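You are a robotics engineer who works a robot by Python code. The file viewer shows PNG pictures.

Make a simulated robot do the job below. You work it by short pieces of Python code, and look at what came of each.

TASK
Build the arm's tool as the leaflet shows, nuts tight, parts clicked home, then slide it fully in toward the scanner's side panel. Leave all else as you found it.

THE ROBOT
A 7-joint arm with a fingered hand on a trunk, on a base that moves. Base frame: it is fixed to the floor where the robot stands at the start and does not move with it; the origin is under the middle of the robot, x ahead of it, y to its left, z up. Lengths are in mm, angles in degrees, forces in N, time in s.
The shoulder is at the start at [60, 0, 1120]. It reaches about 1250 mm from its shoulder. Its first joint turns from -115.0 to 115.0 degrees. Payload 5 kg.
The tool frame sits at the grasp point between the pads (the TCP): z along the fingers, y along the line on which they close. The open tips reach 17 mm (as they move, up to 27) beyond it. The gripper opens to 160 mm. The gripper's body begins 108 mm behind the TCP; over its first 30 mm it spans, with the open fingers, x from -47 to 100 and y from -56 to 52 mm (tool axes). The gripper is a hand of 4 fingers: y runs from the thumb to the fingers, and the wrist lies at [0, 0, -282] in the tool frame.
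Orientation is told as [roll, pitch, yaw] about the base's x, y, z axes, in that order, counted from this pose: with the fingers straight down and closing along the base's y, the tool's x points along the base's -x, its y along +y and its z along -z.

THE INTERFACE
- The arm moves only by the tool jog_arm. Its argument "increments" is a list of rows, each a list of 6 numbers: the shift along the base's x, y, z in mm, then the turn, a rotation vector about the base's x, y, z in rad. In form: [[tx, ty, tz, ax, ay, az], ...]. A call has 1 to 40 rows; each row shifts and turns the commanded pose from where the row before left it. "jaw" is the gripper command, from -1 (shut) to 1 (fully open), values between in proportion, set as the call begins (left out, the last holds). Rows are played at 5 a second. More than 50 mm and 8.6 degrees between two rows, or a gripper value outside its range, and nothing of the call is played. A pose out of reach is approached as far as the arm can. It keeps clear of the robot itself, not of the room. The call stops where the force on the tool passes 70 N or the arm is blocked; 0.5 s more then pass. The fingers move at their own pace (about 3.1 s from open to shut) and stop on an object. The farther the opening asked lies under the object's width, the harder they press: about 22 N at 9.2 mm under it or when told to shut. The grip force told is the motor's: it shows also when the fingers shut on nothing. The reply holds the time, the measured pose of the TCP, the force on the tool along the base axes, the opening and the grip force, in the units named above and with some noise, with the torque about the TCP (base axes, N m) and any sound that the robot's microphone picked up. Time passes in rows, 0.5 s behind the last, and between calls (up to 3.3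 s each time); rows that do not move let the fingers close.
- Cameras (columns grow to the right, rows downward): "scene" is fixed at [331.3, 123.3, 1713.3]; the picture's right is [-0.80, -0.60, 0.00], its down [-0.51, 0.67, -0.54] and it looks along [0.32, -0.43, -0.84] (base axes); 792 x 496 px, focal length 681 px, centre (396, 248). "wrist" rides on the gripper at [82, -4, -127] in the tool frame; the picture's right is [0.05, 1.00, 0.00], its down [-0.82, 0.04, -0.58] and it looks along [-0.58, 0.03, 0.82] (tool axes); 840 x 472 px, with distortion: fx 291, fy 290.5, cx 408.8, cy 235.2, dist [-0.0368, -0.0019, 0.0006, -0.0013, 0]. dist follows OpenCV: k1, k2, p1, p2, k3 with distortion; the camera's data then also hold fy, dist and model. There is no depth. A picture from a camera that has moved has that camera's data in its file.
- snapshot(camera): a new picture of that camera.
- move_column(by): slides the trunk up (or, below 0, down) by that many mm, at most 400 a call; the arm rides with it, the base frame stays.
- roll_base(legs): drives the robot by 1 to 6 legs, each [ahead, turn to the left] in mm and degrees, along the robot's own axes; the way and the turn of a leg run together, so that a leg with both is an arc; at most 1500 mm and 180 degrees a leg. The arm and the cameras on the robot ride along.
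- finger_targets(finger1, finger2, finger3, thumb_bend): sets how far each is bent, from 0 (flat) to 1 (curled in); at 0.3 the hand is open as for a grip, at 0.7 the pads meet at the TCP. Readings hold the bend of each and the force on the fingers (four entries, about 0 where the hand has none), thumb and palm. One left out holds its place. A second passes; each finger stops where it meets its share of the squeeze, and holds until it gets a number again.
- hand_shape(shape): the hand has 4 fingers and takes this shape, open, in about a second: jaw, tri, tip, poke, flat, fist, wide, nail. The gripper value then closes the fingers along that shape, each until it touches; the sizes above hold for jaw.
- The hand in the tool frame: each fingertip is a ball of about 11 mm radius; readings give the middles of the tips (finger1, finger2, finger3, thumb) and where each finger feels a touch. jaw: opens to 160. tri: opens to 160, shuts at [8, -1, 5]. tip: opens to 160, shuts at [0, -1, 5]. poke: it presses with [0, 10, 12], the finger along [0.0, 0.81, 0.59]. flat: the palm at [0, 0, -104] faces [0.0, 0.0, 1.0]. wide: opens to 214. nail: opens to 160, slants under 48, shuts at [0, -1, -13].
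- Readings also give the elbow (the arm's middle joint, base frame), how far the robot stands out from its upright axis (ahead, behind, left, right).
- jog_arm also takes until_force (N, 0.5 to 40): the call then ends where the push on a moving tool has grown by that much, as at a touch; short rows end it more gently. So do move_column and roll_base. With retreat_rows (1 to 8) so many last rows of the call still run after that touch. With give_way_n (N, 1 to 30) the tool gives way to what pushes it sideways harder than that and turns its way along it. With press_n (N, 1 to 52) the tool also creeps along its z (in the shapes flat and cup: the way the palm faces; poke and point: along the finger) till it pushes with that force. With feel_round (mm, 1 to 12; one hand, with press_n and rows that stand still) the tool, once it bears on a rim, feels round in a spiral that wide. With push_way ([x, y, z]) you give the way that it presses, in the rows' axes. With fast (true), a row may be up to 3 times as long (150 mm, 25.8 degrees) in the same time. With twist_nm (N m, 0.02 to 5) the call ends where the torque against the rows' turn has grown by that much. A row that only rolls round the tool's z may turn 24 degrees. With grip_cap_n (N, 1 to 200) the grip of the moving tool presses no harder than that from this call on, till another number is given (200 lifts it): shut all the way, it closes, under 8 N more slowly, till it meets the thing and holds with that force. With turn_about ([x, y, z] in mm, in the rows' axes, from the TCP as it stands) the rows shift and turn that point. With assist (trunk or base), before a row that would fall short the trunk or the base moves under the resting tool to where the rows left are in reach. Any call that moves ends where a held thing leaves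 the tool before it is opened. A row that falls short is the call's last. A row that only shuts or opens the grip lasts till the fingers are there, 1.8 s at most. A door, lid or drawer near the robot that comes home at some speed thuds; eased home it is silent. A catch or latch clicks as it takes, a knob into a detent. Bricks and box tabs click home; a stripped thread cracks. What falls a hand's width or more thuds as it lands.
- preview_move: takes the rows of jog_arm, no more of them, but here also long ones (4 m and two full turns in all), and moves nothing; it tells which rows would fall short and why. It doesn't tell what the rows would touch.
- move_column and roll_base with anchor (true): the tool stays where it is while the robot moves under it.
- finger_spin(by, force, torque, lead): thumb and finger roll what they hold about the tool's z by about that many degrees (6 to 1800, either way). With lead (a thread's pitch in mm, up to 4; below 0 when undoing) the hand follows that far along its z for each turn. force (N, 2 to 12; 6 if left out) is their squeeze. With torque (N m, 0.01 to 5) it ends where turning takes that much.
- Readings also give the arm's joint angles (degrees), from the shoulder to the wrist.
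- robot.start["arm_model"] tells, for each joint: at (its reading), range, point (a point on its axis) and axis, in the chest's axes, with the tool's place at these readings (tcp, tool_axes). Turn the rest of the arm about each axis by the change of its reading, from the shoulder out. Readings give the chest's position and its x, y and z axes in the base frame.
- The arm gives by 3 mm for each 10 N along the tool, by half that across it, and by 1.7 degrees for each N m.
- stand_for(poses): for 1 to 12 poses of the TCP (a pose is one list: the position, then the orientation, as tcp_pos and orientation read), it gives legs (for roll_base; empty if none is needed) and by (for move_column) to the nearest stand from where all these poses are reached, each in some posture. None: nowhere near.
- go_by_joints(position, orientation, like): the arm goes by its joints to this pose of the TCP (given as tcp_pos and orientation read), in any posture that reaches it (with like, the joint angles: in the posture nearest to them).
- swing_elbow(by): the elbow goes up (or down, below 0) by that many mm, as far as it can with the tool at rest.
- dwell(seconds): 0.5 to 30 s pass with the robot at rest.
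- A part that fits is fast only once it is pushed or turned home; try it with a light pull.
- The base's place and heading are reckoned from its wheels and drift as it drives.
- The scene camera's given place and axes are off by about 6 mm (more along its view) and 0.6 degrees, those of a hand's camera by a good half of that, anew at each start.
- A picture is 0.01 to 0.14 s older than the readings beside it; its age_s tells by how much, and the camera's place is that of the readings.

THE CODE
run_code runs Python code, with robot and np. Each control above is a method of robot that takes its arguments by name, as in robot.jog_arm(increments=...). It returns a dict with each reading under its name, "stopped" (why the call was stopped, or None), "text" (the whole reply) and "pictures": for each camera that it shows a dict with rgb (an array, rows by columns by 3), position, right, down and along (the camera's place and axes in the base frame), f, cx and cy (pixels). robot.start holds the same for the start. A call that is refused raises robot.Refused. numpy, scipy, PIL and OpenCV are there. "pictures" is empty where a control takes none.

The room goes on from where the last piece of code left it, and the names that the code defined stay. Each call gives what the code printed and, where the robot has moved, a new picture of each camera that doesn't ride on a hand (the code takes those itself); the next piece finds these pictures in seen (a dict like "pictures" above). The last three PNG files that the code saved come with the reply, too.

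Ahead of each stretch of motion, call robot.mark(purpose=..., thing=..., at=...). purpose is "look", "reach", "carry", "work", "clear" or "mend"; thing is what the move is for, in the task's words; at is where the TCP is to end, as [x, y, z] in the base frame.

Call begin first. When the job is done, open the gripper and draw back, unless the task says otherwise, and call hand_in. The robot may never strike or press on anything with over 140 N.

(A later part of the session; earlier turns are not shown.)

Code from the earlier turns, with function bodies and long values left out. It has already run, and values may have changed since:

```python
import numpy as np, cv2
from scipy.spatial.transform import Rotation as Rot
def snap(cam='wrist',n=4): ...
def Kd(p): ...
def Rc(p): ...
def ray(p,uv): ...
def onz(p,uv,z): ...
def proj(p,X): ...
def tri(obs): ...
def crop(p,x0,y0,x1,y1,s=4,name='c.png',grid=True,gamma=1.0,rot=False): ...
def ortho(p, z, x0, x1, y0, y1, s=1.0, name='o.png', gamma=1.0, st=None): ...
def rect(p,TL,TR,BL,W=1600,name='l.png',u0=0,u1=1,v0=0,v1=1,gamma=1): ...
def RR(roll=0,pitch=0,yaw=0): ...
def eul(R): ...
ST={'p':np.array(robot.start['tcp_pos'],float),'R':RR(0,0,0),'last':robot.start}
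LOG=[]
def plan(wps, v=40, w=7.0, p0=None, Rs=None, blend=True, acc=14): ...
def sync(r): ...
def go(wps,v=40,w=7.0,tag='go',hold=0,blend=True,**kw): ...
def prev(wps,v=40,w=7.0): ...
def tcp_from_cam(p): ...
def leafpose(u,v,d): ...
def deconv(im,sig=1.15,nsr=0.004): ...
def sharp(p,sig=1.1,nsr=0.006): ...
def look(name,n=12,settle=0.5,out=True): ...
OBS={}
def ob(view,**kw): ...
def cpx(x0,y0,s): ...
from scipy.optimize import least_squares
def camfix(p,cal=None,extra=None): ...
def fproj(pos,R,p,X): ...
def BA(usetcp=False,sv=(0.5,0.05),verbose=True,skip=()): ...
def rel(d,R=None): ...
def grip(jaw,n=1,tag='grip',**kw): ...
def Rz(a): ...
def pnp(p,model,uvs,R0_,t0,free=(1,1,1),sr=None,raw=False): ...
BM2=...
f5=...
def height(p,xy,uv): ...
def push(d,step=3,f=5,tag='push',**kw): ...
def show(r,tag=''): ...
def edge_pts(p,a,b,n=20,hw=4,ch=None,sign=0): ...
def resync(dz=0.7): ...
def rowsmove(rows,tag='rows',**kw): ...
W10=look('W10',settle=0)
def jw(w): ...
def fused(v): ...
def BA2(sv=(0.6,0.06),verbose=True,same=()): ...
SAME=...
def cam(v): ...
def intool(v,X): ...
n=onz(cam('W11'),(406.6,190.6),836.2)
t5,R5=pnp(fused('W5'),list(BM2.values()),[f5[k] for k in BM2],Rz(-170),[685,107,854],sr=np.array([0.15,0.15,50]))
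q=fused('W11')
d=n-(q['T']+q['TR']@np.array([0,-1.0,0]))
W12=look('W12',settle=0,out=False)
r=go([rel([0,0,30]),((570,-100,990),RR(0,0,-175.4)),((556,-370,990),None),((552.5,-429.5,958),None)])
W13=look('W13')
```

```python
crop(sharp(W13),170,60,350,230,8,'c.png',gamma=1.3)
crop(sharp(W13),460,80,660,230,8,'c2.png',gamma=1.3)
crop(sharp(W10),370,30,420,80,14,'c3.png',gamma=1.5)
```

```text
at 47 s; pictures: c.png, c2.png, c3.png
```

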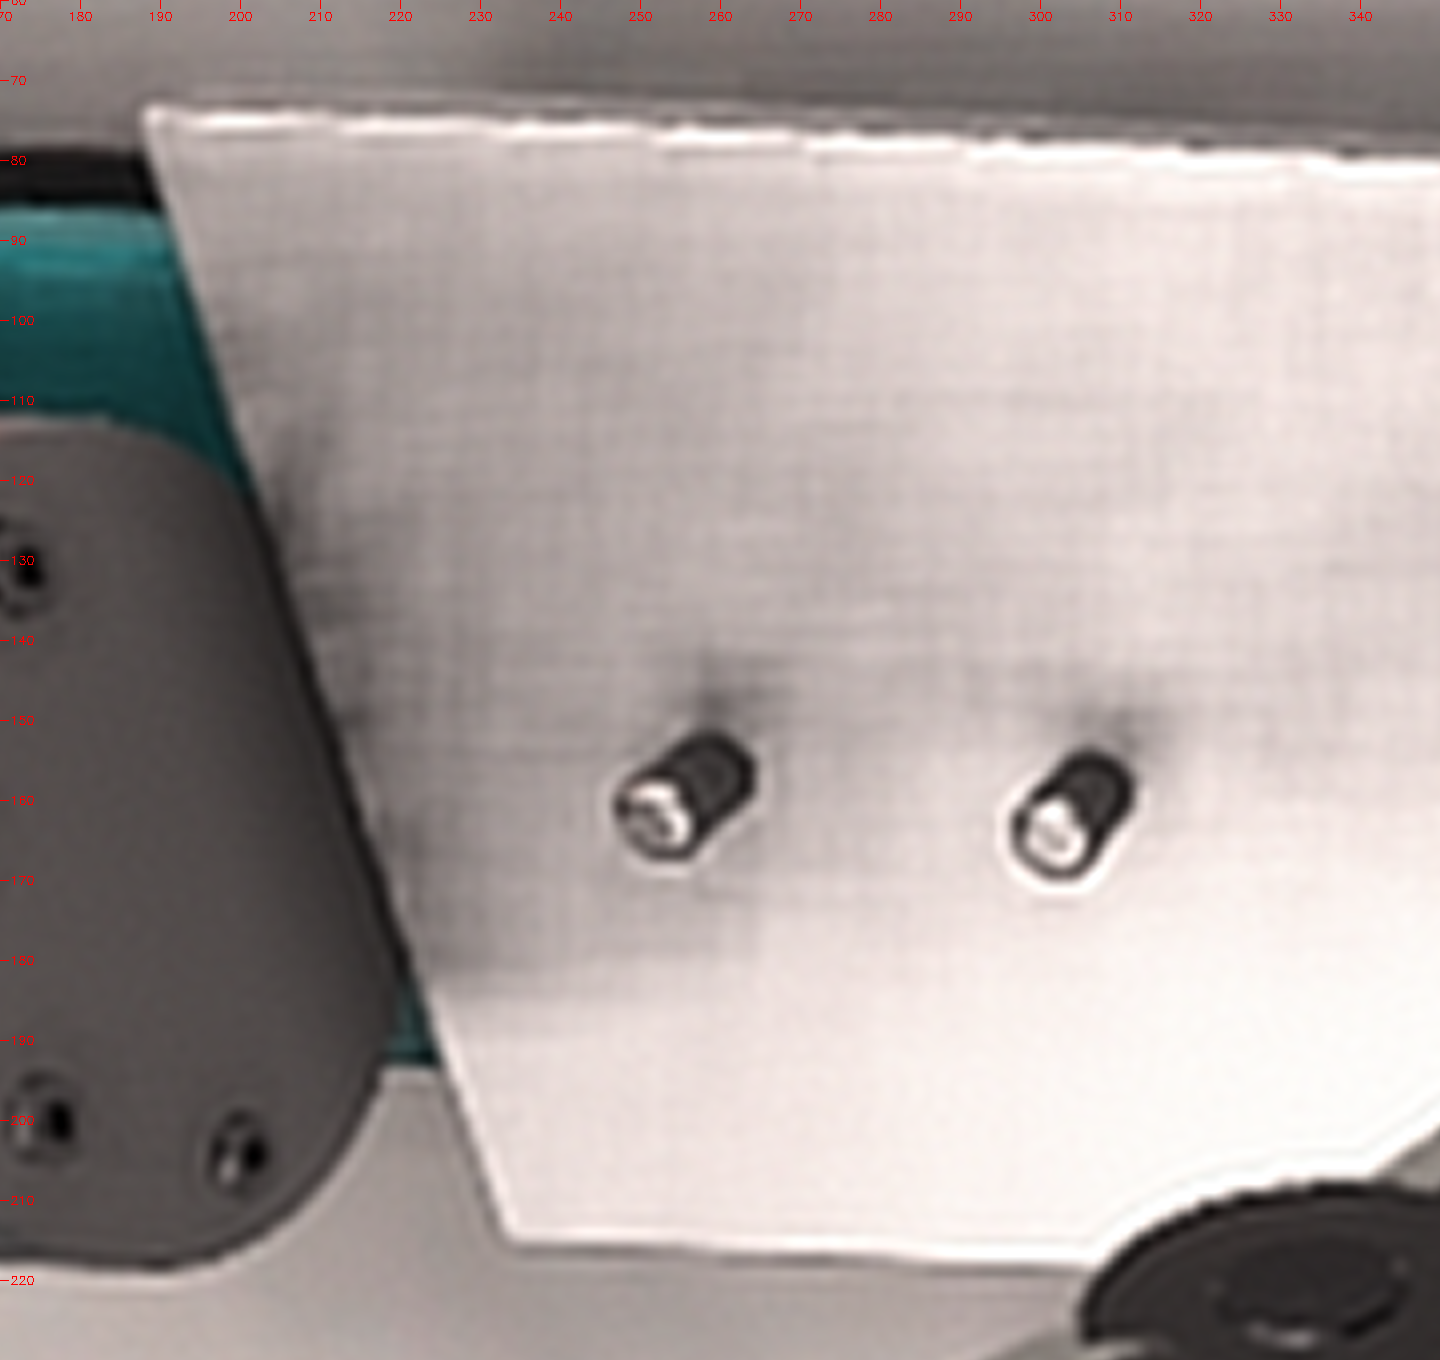

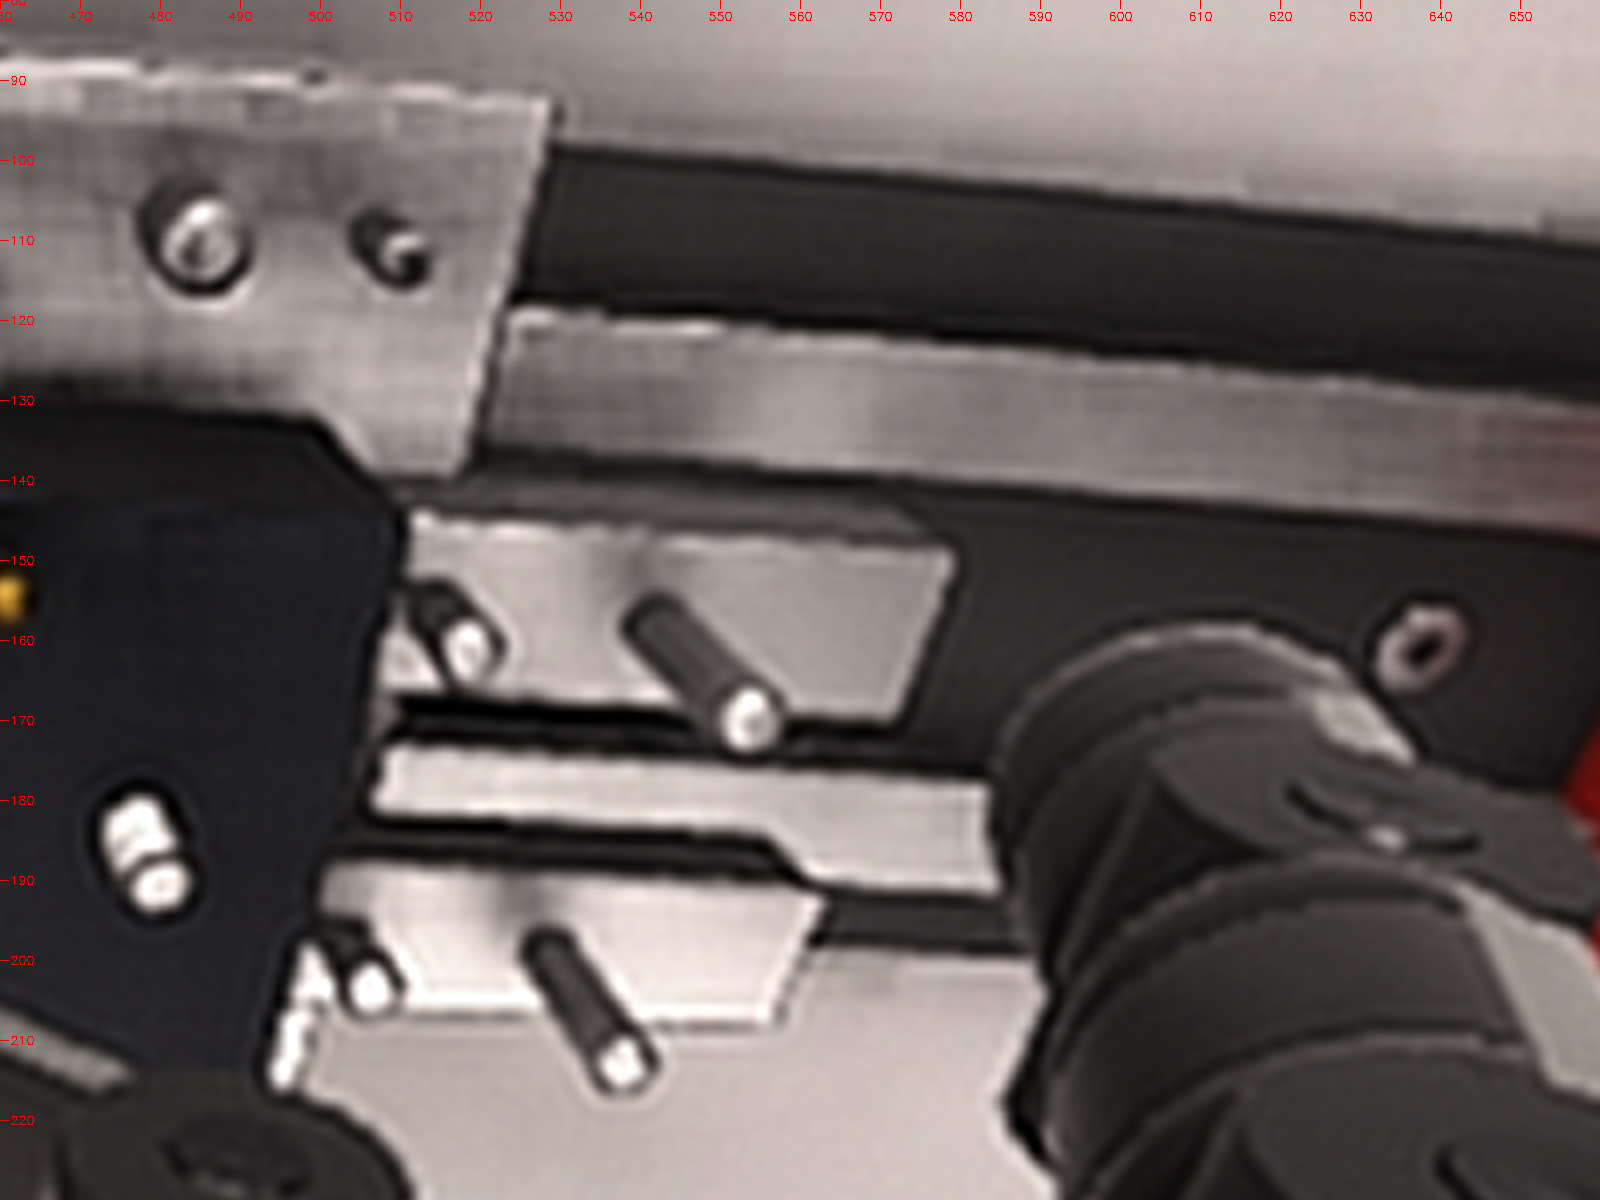

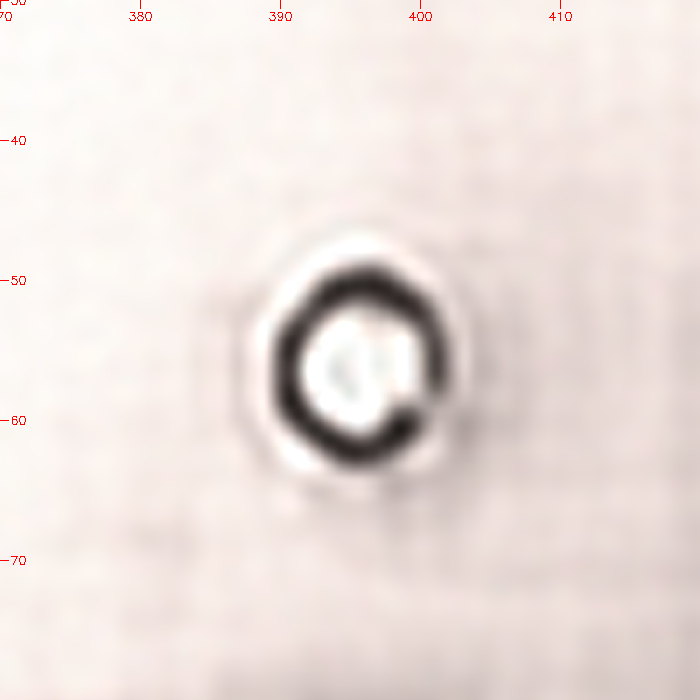

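```python
c=cpx(170,60,8)
ob('W13',cNL=c(510,1244),dow2b=c(709,775),dow1b=c(1090,793),dow2t=c(657,820),dow1t=c(1053,836))
ob('W1',dow1t=(524.3,154.3),dow2t=(569.3,156.0))
ob('W10',dow1t=(395.6,56.5))
c=cpx(460,80,8)
ob('W13',cFR=c(555,97),screw1=c(1423,647),pA=c(186,226),pB=c(379,241),pAt=c(203,246),pBt=c(403,259),Ast1=c(157,885),AjR=c(750,718),AjL=c(623,1063),AjRb=c(656,624),AjLb=c(550,954),AjR0=c(470,650),AjL0=c(371,986))
ob('W1',pAt=(364.6,199.5),pBt=(345.5,199),Ast1=(357.3,162.5))
c=cpx(355,125,9)
ob('W10',pAt=c(936,765),pBt=c(929,893),AjR0=c(681,1055),AjL0=c(369,1077))
c=cpx(300,90,6.5)
ob('W13',Ast2=c(699,623),AsR1=c(900,411),AsR2=c(1044,419),AbR=c(583,230),ApR=c(639,421))
c=cpx(355,125,9); ob('W10',ApR=c(703,367),ApL=c(189,408))
c=cpx(290,90,5.5); ob('W8',ApR=c(913,483),ApL=c(392,461),AjR0=c(761,1073),AjL0=c(478,1064))
ob('W13',f1a=(49.7,65.7),f1b=(59.4,91.5),vA=(36,196.8))
CAL,PT,EX=BA2(same=SAME)
for k in PT:
    if k[0] in 'Acsdp' and not k.startswith('po'): print(k,PT[k],end='; ')
q=fused('W13');Q=cam('W13')
c=cpx(300,90,6.5)
for zt in (3,4):
    nt=onz(Q,c(699,857),q['T'][2]-zt); print('\nnut top',nt,intool('W13',nt))
print('stud',onz(Q,OBS['Ast2']['W13'],PT['Ast2'][2]-(Rc(Q)@EX['W13'][:3])[2]),q['T'])
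```

```text
cost 140.42069964995122 w [ 1.66 -3.04 -0.69 -0.31 -0.19 -0.15] +- [0.27 0.45 0.67 0.04 0.04 0.05] 
 s [ 8.99 -1.93  5.44 -0.01  0.03  0.1 ] tips [-0.58  0.15  2.3   0.09]
S0 rms 0.37  [('cNL', 1.1), ('AsL2', 0.9)]
W0 rms 0.66 (array([ 0.52,  0.49, -0.15]), array([ 0.03, -0.01,  0.05])) [('cNR', 1.8)]
W1 rms 0.37 (array([-0.12, -0.17,  0.79]), array([ 0.02, -0.07,  0.02])) [('bcRR', 1.5)]
W10 rms 0.34 (array([ 0.1 , -0.12, -0.31]), array([-0.05,  0.04, -0.07])) []
W11 rms 0.22 (array([0.01, 0.13, 0.15]), array([ 0.02,  0.01, -0.01])) []
W13 rms 0.24 (array([ 0.52, -0.66, -0.27]), array([-0.  , -0.04,  0.02])) []
W2 rms 0.23 (array([-0.2 , -0.37,  0.19]), array([-0.  , -0.04,  0.02])) []
W3 rms 0.31 (array([-0.01,  0.19, -0.32]), array([0.  , 0.12, 0.01])) [('bcRL', 0.9)]
W4 rms 0.19 (array([-0.4 , -0.38,  0.66]), array([-0.04,  0.06, -0.01])) []
W5 rms 0.16 (array([0.13, 0.9 , 0.19]), array([ 0.01, -0.04,  0.01])) []
W6 rms 0.22 (array([-0.37, -0.34,  0.13]), array([ 0.  , -0.02,  0.01])) []
W8 rms 0.25 (array([-0.33,  0.71, -1.16]), array([ 0.01,  0.01, -0.06])) []
cNR [ 504.36 -511.39  872.61]; cFR [ 614.67 -502.8   872.4 ]; cNL [ 485.94 -285.23  872.26]; stud1b [ 556.49 -476.81  872.74]; stud2b [ 552.78 -428.94  872.68]; dow1b [ 546.47 -351.95  872.95]; dow2b [ 543.57 -315.8   873.08]; pA [ 600.46 -474.52  872.74]; pB [ 601.91 -491.25  873.05]; screw1 [ 570.26 -642.59  829.36]; screw2 [ 564.27 -572.73  829.5 ]; cap1 [779.13 -27.31 832.59]; AsL1 [ 532.06 -448.4   907.19]; AsL2 [ 533.17 -462.73  906.54]; AsR1 [ 576.05 -445.32  906.07]; AsR2 [ 577.15 -459.47  906.2 ]; AbL [ 522.89 -416.91  872.61]; AbR [ 579.76 -412.24  872.78]; Ast2 [ 552.92 -428.8   910.2 ]; AjL [ 544.05 -523.8   907.66]; AjR [ 576.83 -521.42  907.25]; dow2t [ 543.57 -316.06  884.38]; dow1t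 [ 546.58 -351.9   884.14]; pAt [ 600.76 -474.06  882.43]; pBt [ 602.1  -490.69  881.75]; Ast1 [ 556.44 -476.57  910.66]; AjR0 [ 575.13 -501.61  896.24]; AjL0 [ 542.44 -503.99  896.54]; ApR [ 572.91 -420.3   909.63]; ApL [ 531.87 -420.46  917.13]; 
nut top [ 552.93 -428.63  954.66] [ 0.6  -0.19  3.  ]

nut top [ 552.28 -428.71  953.66] [-0.05 -0.17  4.  ]
stud [ 552.39 -428.33  910.48] [ 552.35 -428.87  957.66]
at 47 s; pictures: none, as the robot has not moved
```

```python
r=go([rel([-0.3,0.3,-25])],v=14)
r=push([0,0,-12],step=1.5,f=3)
W14=look('W14',settle=0,out=False)
crop(sharp(W14),300,110,540,290,6.5,'c.png')
```

```text
go t 47.8 pos [551.9, -427.7, 934.2] ori [-0.1, -0.2, -175.1] F [0.4, -0.4, -1.4] T [-0.02, 0.0, 0.02] w 19.7 g 10.8
   >> touch: [-, [0.0, 10.0, 6.3], -, [-0.6, -12.9, 4.5]]
   err [-0.3  1.5  1.2] q [22.6, 34.5, -24.2, 104.0, 18.9, 45.6, 28.6]
push t 49.8 pos [552.7, -428.4, 924.8] ori [0.1, 0.0, -175.1] F [-0.1, 0.2, 0.8] T [-0.03, -0.01, 0.01] w 19.4 g 10.0
   >> touch: [-, [0.0, 10.5, 5.6], -, [0.4, -12.7, 3.9]] | stopped in row 8: the force on the tool changed by as much as was asked; the commanded pose now lies on the row's line, as far along as the tool got
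W14 tcp [552.7, -428.4, 924.8] [0.1, 0.0, -175.1] camtcp [ 552.73 -429.26  922.7 ] [   0.13    0.04 -175.17] w 19.4 F [-0.1, 0.2, 0.8]
at 50 s; pictures: scene, c.png
```

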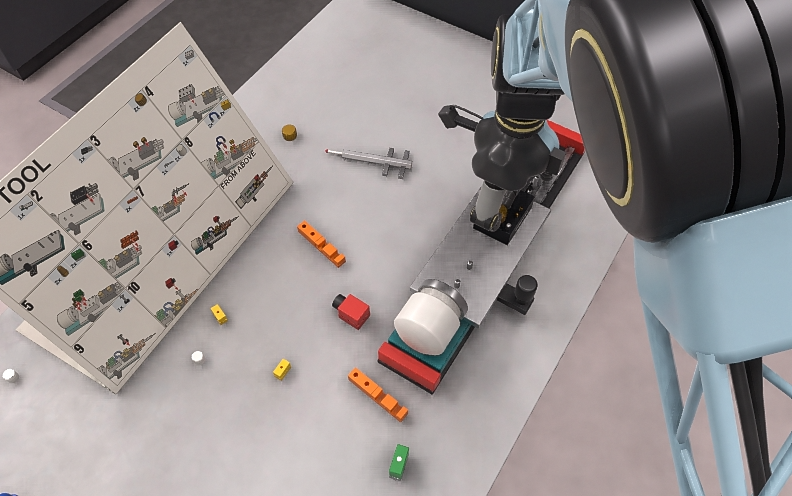

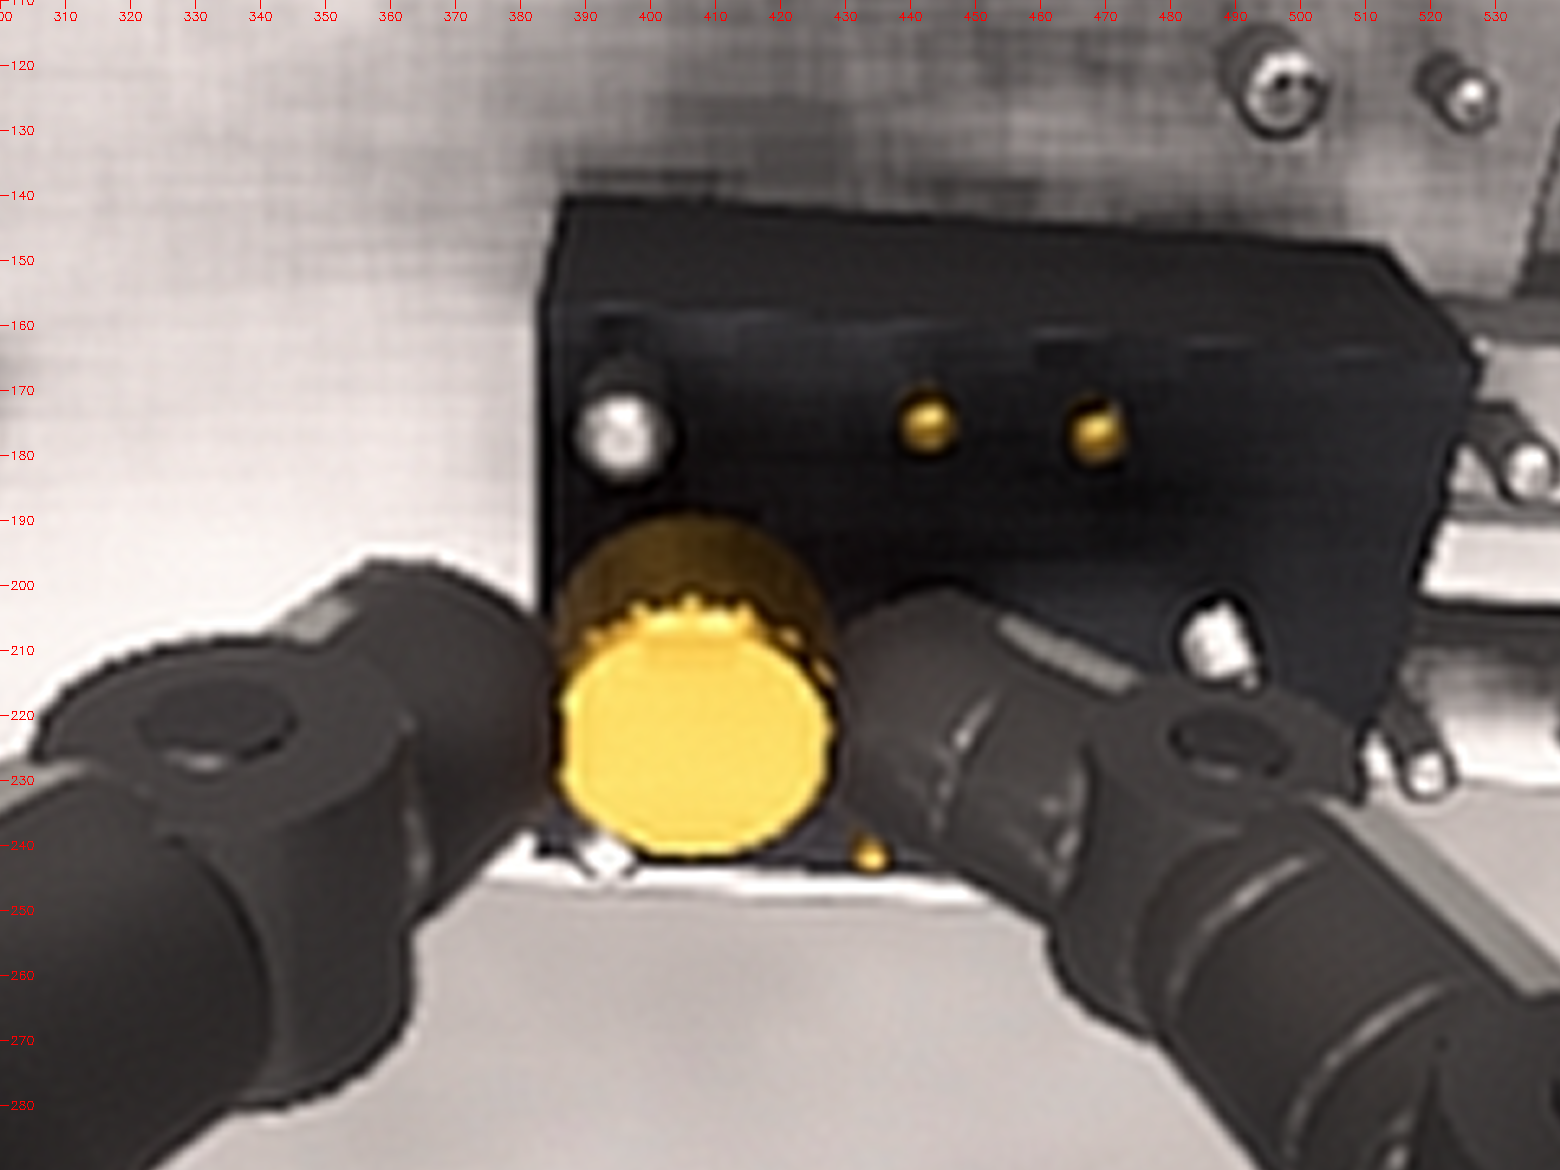

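```python
robot.mark(purpose='work',thing='screw the rear nut tight',at=[552.7,-428.4,920])
r=robot.finger_spin(by=360,force=7,torque=0.15,lead=1.5);show(r,'spin');print(r['fingertips'])
W15=look('W15',settle=0,out=False)
crop(sharp(W15),300,110,540,290,6.5,'c.png')
```

```text
spin t 76.9 pos [553.5, -430.5, 927.4] ori [-0.3, 1.0, 93.5] F [1.6, -1.6, 0.7] T [-0.01, -0.01, 0.03] w 27.7 g 0.0
   >> mean force: [0.92, -1.37, 1.49] | touch: [-, [-6.1, 18.7, 16.6], -, -] | fingers rolled: 166.0 | strokes: 4 | stopped: the twist at the wrist rose to the torque asked for
[[30.9, 95.1, 4.1], [-0.3, 22.0, 5.6], [-29.8, 95.7, 3.6], [-0.4, -25.6, 4.0]]
W15 tcp [553.5, -430.5, 927.4] [-0.3, 1.0, 93.5] camtcp [ 552.69 -431.18  927.71] [-0.23  1.01 93.4 ] w 27.7 F [1.6, -1.6, 0.7]
at 77 s; pictures: scene, c.png
```

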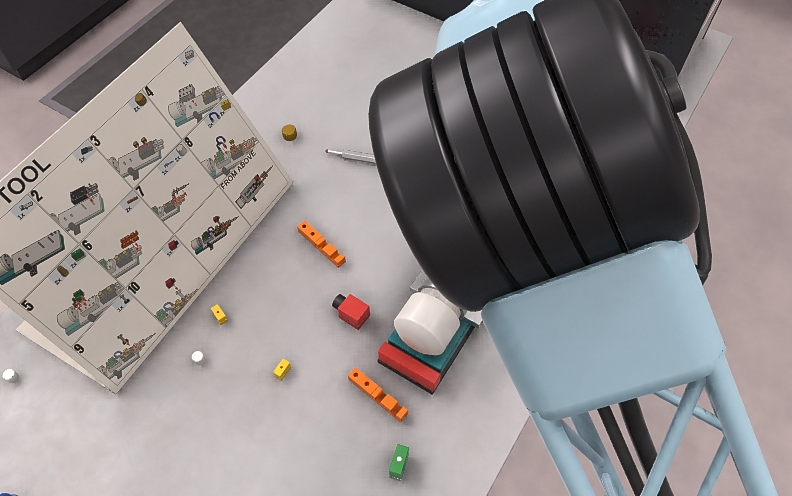

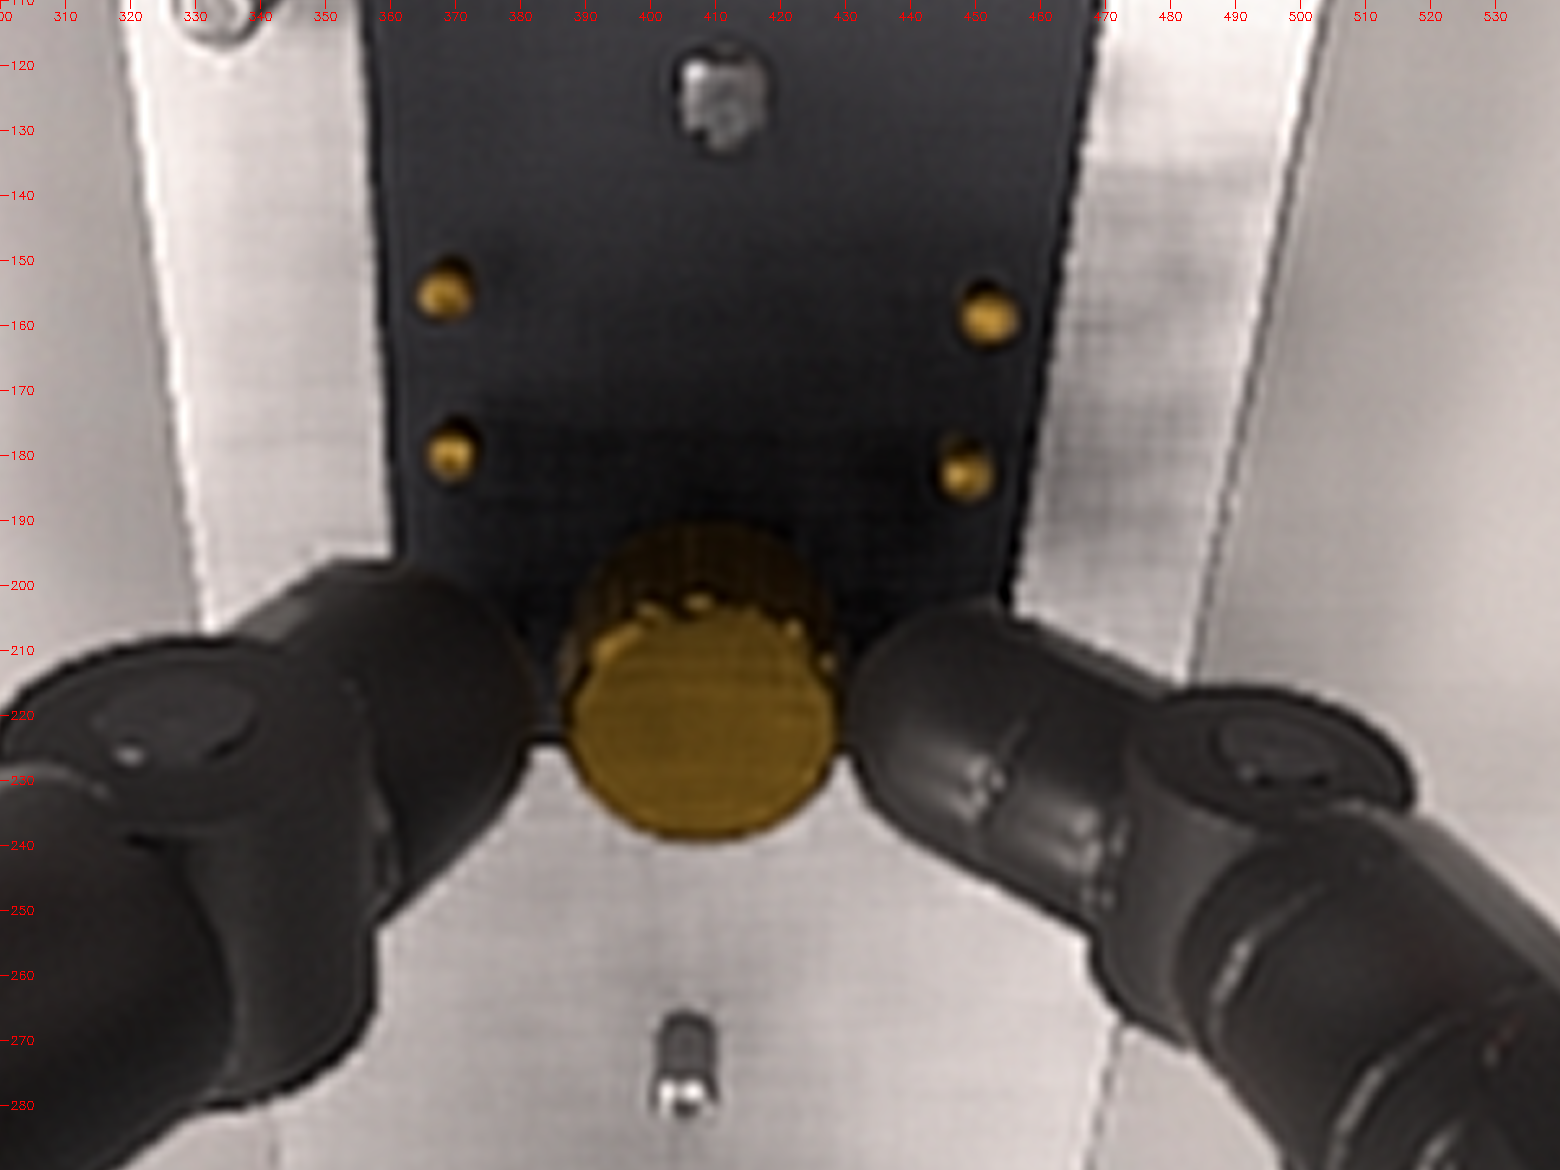

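```python
print(LOG[-1][1]['text'])
def campose(v,pts,sr=0.08,show_=True):
    # refine the camera pose of view v from known points [(X,uv)]
    q=cam(v);X=np.array([a for a,b in pts],float);U=np.array([b for a,b in pts],float);R=Rc(q)
    def f(x):
        R2=Rot.from_rotvec(np.radians(x[3:])).as_matrix()@R
        return np.r_[(fproj(q['position']+x[:3],R2,q,X)-U).ravel()/0.35,x[:3]/1.2,x[3:]/sr]
    s=least_squares(f,np.zeros(6),loss='soft_l1',f_scale=2);x=s.x
    o=dict(q);o['position']=q['position']+x[:3];dR=Rot.from_rotvec(np.radians(x[3:])).as_matrix();o['right'],o['down'],o['along']=(dR@R).T
    o['TR']=dR@q['TR'];o['T']=o['position']+dR@(q['T']-q['position'])
    if show_: print(' campose',v,x,'T',o['T'],'res',np.round(np.linalg.norm(s.fun[:-6].reshape(-1,2),axis=1)*0.35,1))
    return o
def hgt(q,xy,uv):
    o,v=ray(q,uv); t=((np.array(xy[:2])-o[:2])@v[:2])/(v[:2]@v[:2]); P=o+t*v; return P[2],np.linalg.norm(P[:2]-np.array(xy[:2]))
c=cpx(300,110,6.5)
q14=campose('W14',[(PT['AsR1'],c(929,426)),(PT['AsR2'],c(1098,431)),(PT['ApR'],c(623,436)),(PT['AbR'],c(561,195)),(PT['pAt'],c(1282,93)),(PT['pBt'],c(1470,100)),(PT['AjR0'],c(1532,470)),(PT['AjL0'],c(1430,773)),(PT['AsL1'],c(871,857))])
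q15=campose('W15',[(PT['AsR1'],c(452,456)),(PT['AsR2'],c(446,294)),(PT['AsL1'],c(966,474)),(PT['AsL2'],c(989,319)),(PT['dow1t'],c(685,1095)),(PT['Ast1'],c(724,112))])
print(hgt(q14,PT['Ast2'],c(695,731)),hgt(q15,PT['Ast2'],c(701,720)))
print(q15['T']+q15['TR']@np.array([-6.1,18.7,16.6]))
crop(sharp(W15),0,0,840,472,2,'w.png')
crop(sharp(W15),370,175,450,255,14,'c.png',gamma=0.55)
```

```text
clock: 76.9
tcp_pos: [553.5, -430.5, 927.4]
orientation: [-0.3, 1.0, 93.5]
force: [1.6, -1.6, 0.7]
mean force: [0.92, -1.37, 1.49]
torque: [-0.01, -0.01, 0.03]
gripper_width: 27.7
grip_force: 0.0
shape: tip
bend: [0.27, 0.64, 0.27, 0.63]
finger forces: [0.1, 3.8, 0.1, 0.0, 0.0, 0.0]
fingertips: [[30.9, 95.1, 4.1], [-0.3, 22.0, 5.6], [-29.8, 95.7, 3.6], [-0.4, -25.6, 4.0]]
touch: [-, [-6.1, 18.7, 16.6], -, -]
joint angles: [8.0, 40.8, -44.8, 104.6, 36.8, 49.3, 106.0]
elbow: [398.3, -77.3, 1478.4]
trunk travel left (down, up): [-475.0, 515.0]
robot x, y, heading: [-1.4, 0.7, -0.2]
stands out: [635.0, 310.0, 350.0, 533.0]
chest position: [0.3, -0.2, 1121.0]
chest axes: [[1.0, -0.0019, -0.0001], [0.0019, 1.0, 0.0001], [0.0001, -0.0001, 1.0]]
fingers rolled: 166.0
strokes: 4
stopped: the twist at the wrist rose to the torque asked for
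 campose W14 [ 0.09 -0.79 -0.49 -0.01 -0.01 -0.05] T [ 552.81 -429.53  924.1 ] res [0.6 0.5 0.2 0.2 0.5 0.6 0.2 0.2 0.3]
 campose W15 [-0.18 -0.52  0.46  0.04  0.02 -0.01] T [ 552.93 -431.24  928.09] res [0.8 0.6 0.8 0.9 0.7 1.4]
(np.float64(921.0755233150779), np.float64(0.22349864260454425)) (np.float64(919.0366197371466), np.float64(0.17797153812374555))
[ 533.99 -426.54  911.31]
at 77 s; pictures: w.png, c.png
```

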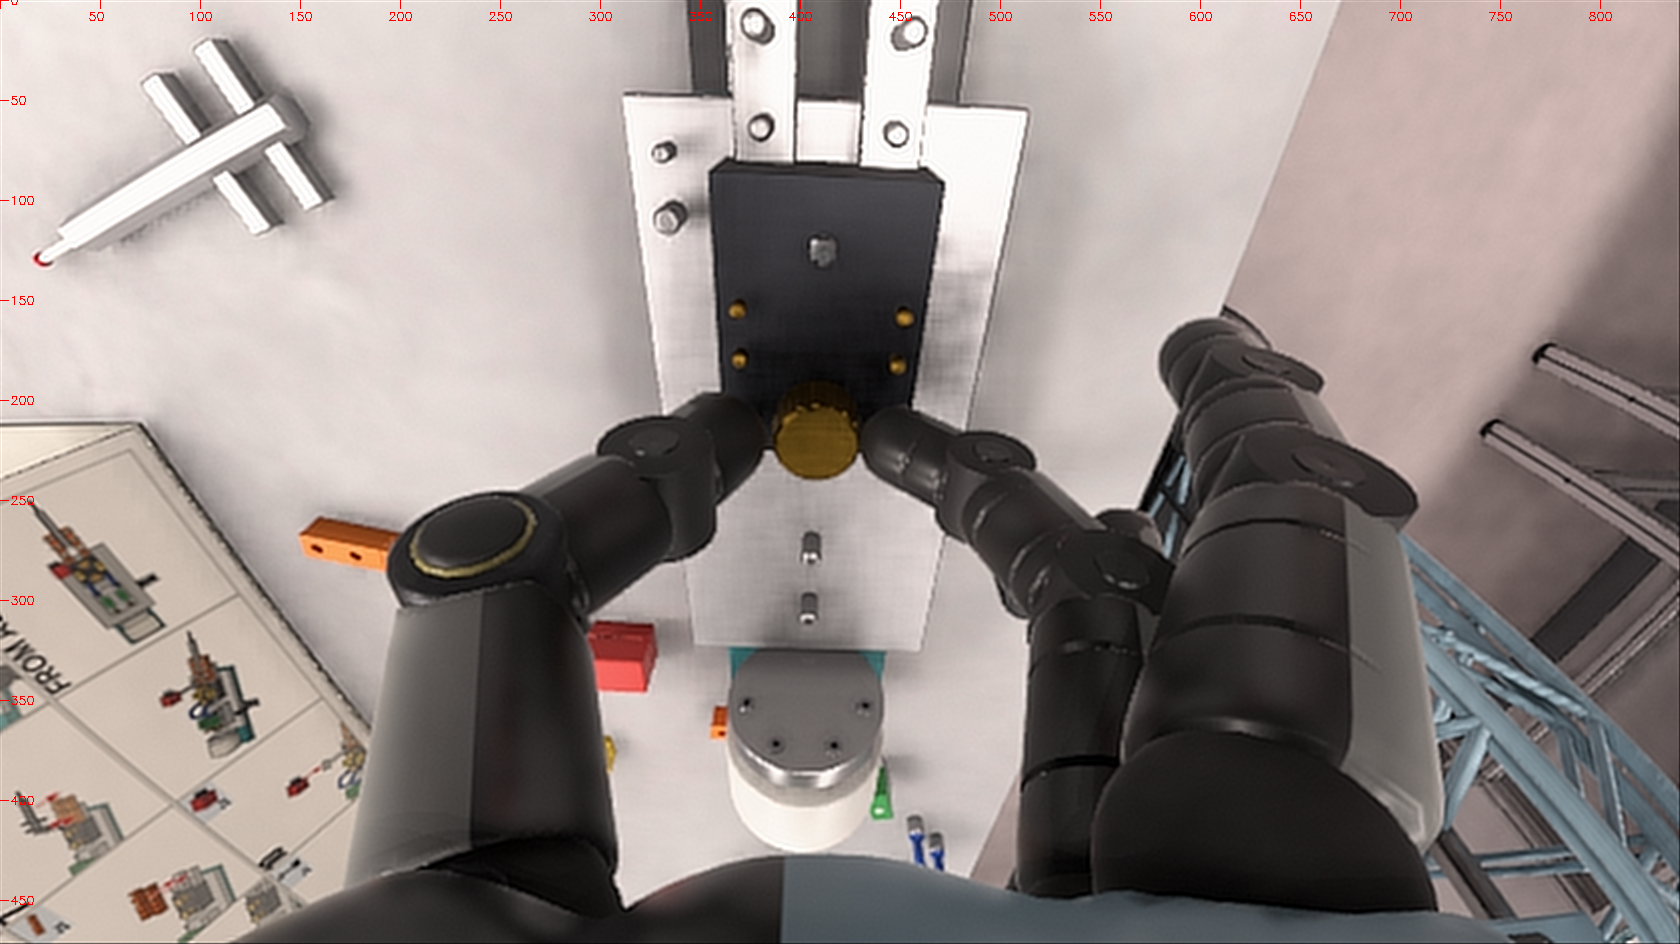

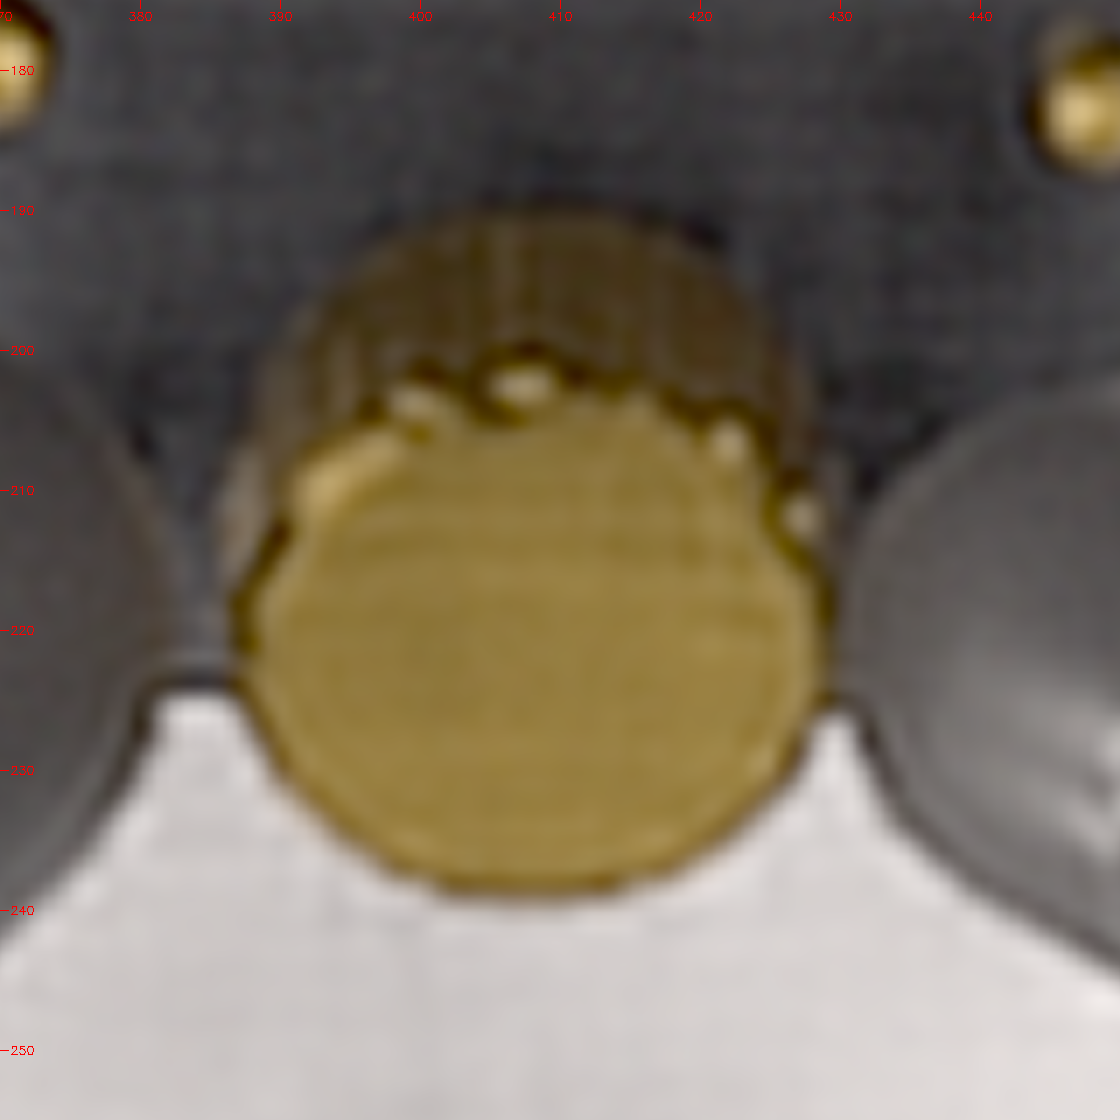

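```python
crop(sharp(W15),300,0,530,200,7,'c.png',gamma=1.0)
crop(sharp(W15),335,255,475,335,10,'c2.png',gamma=1.3)
```

```text
at 77 s; pictures: c.png, c2.png
```

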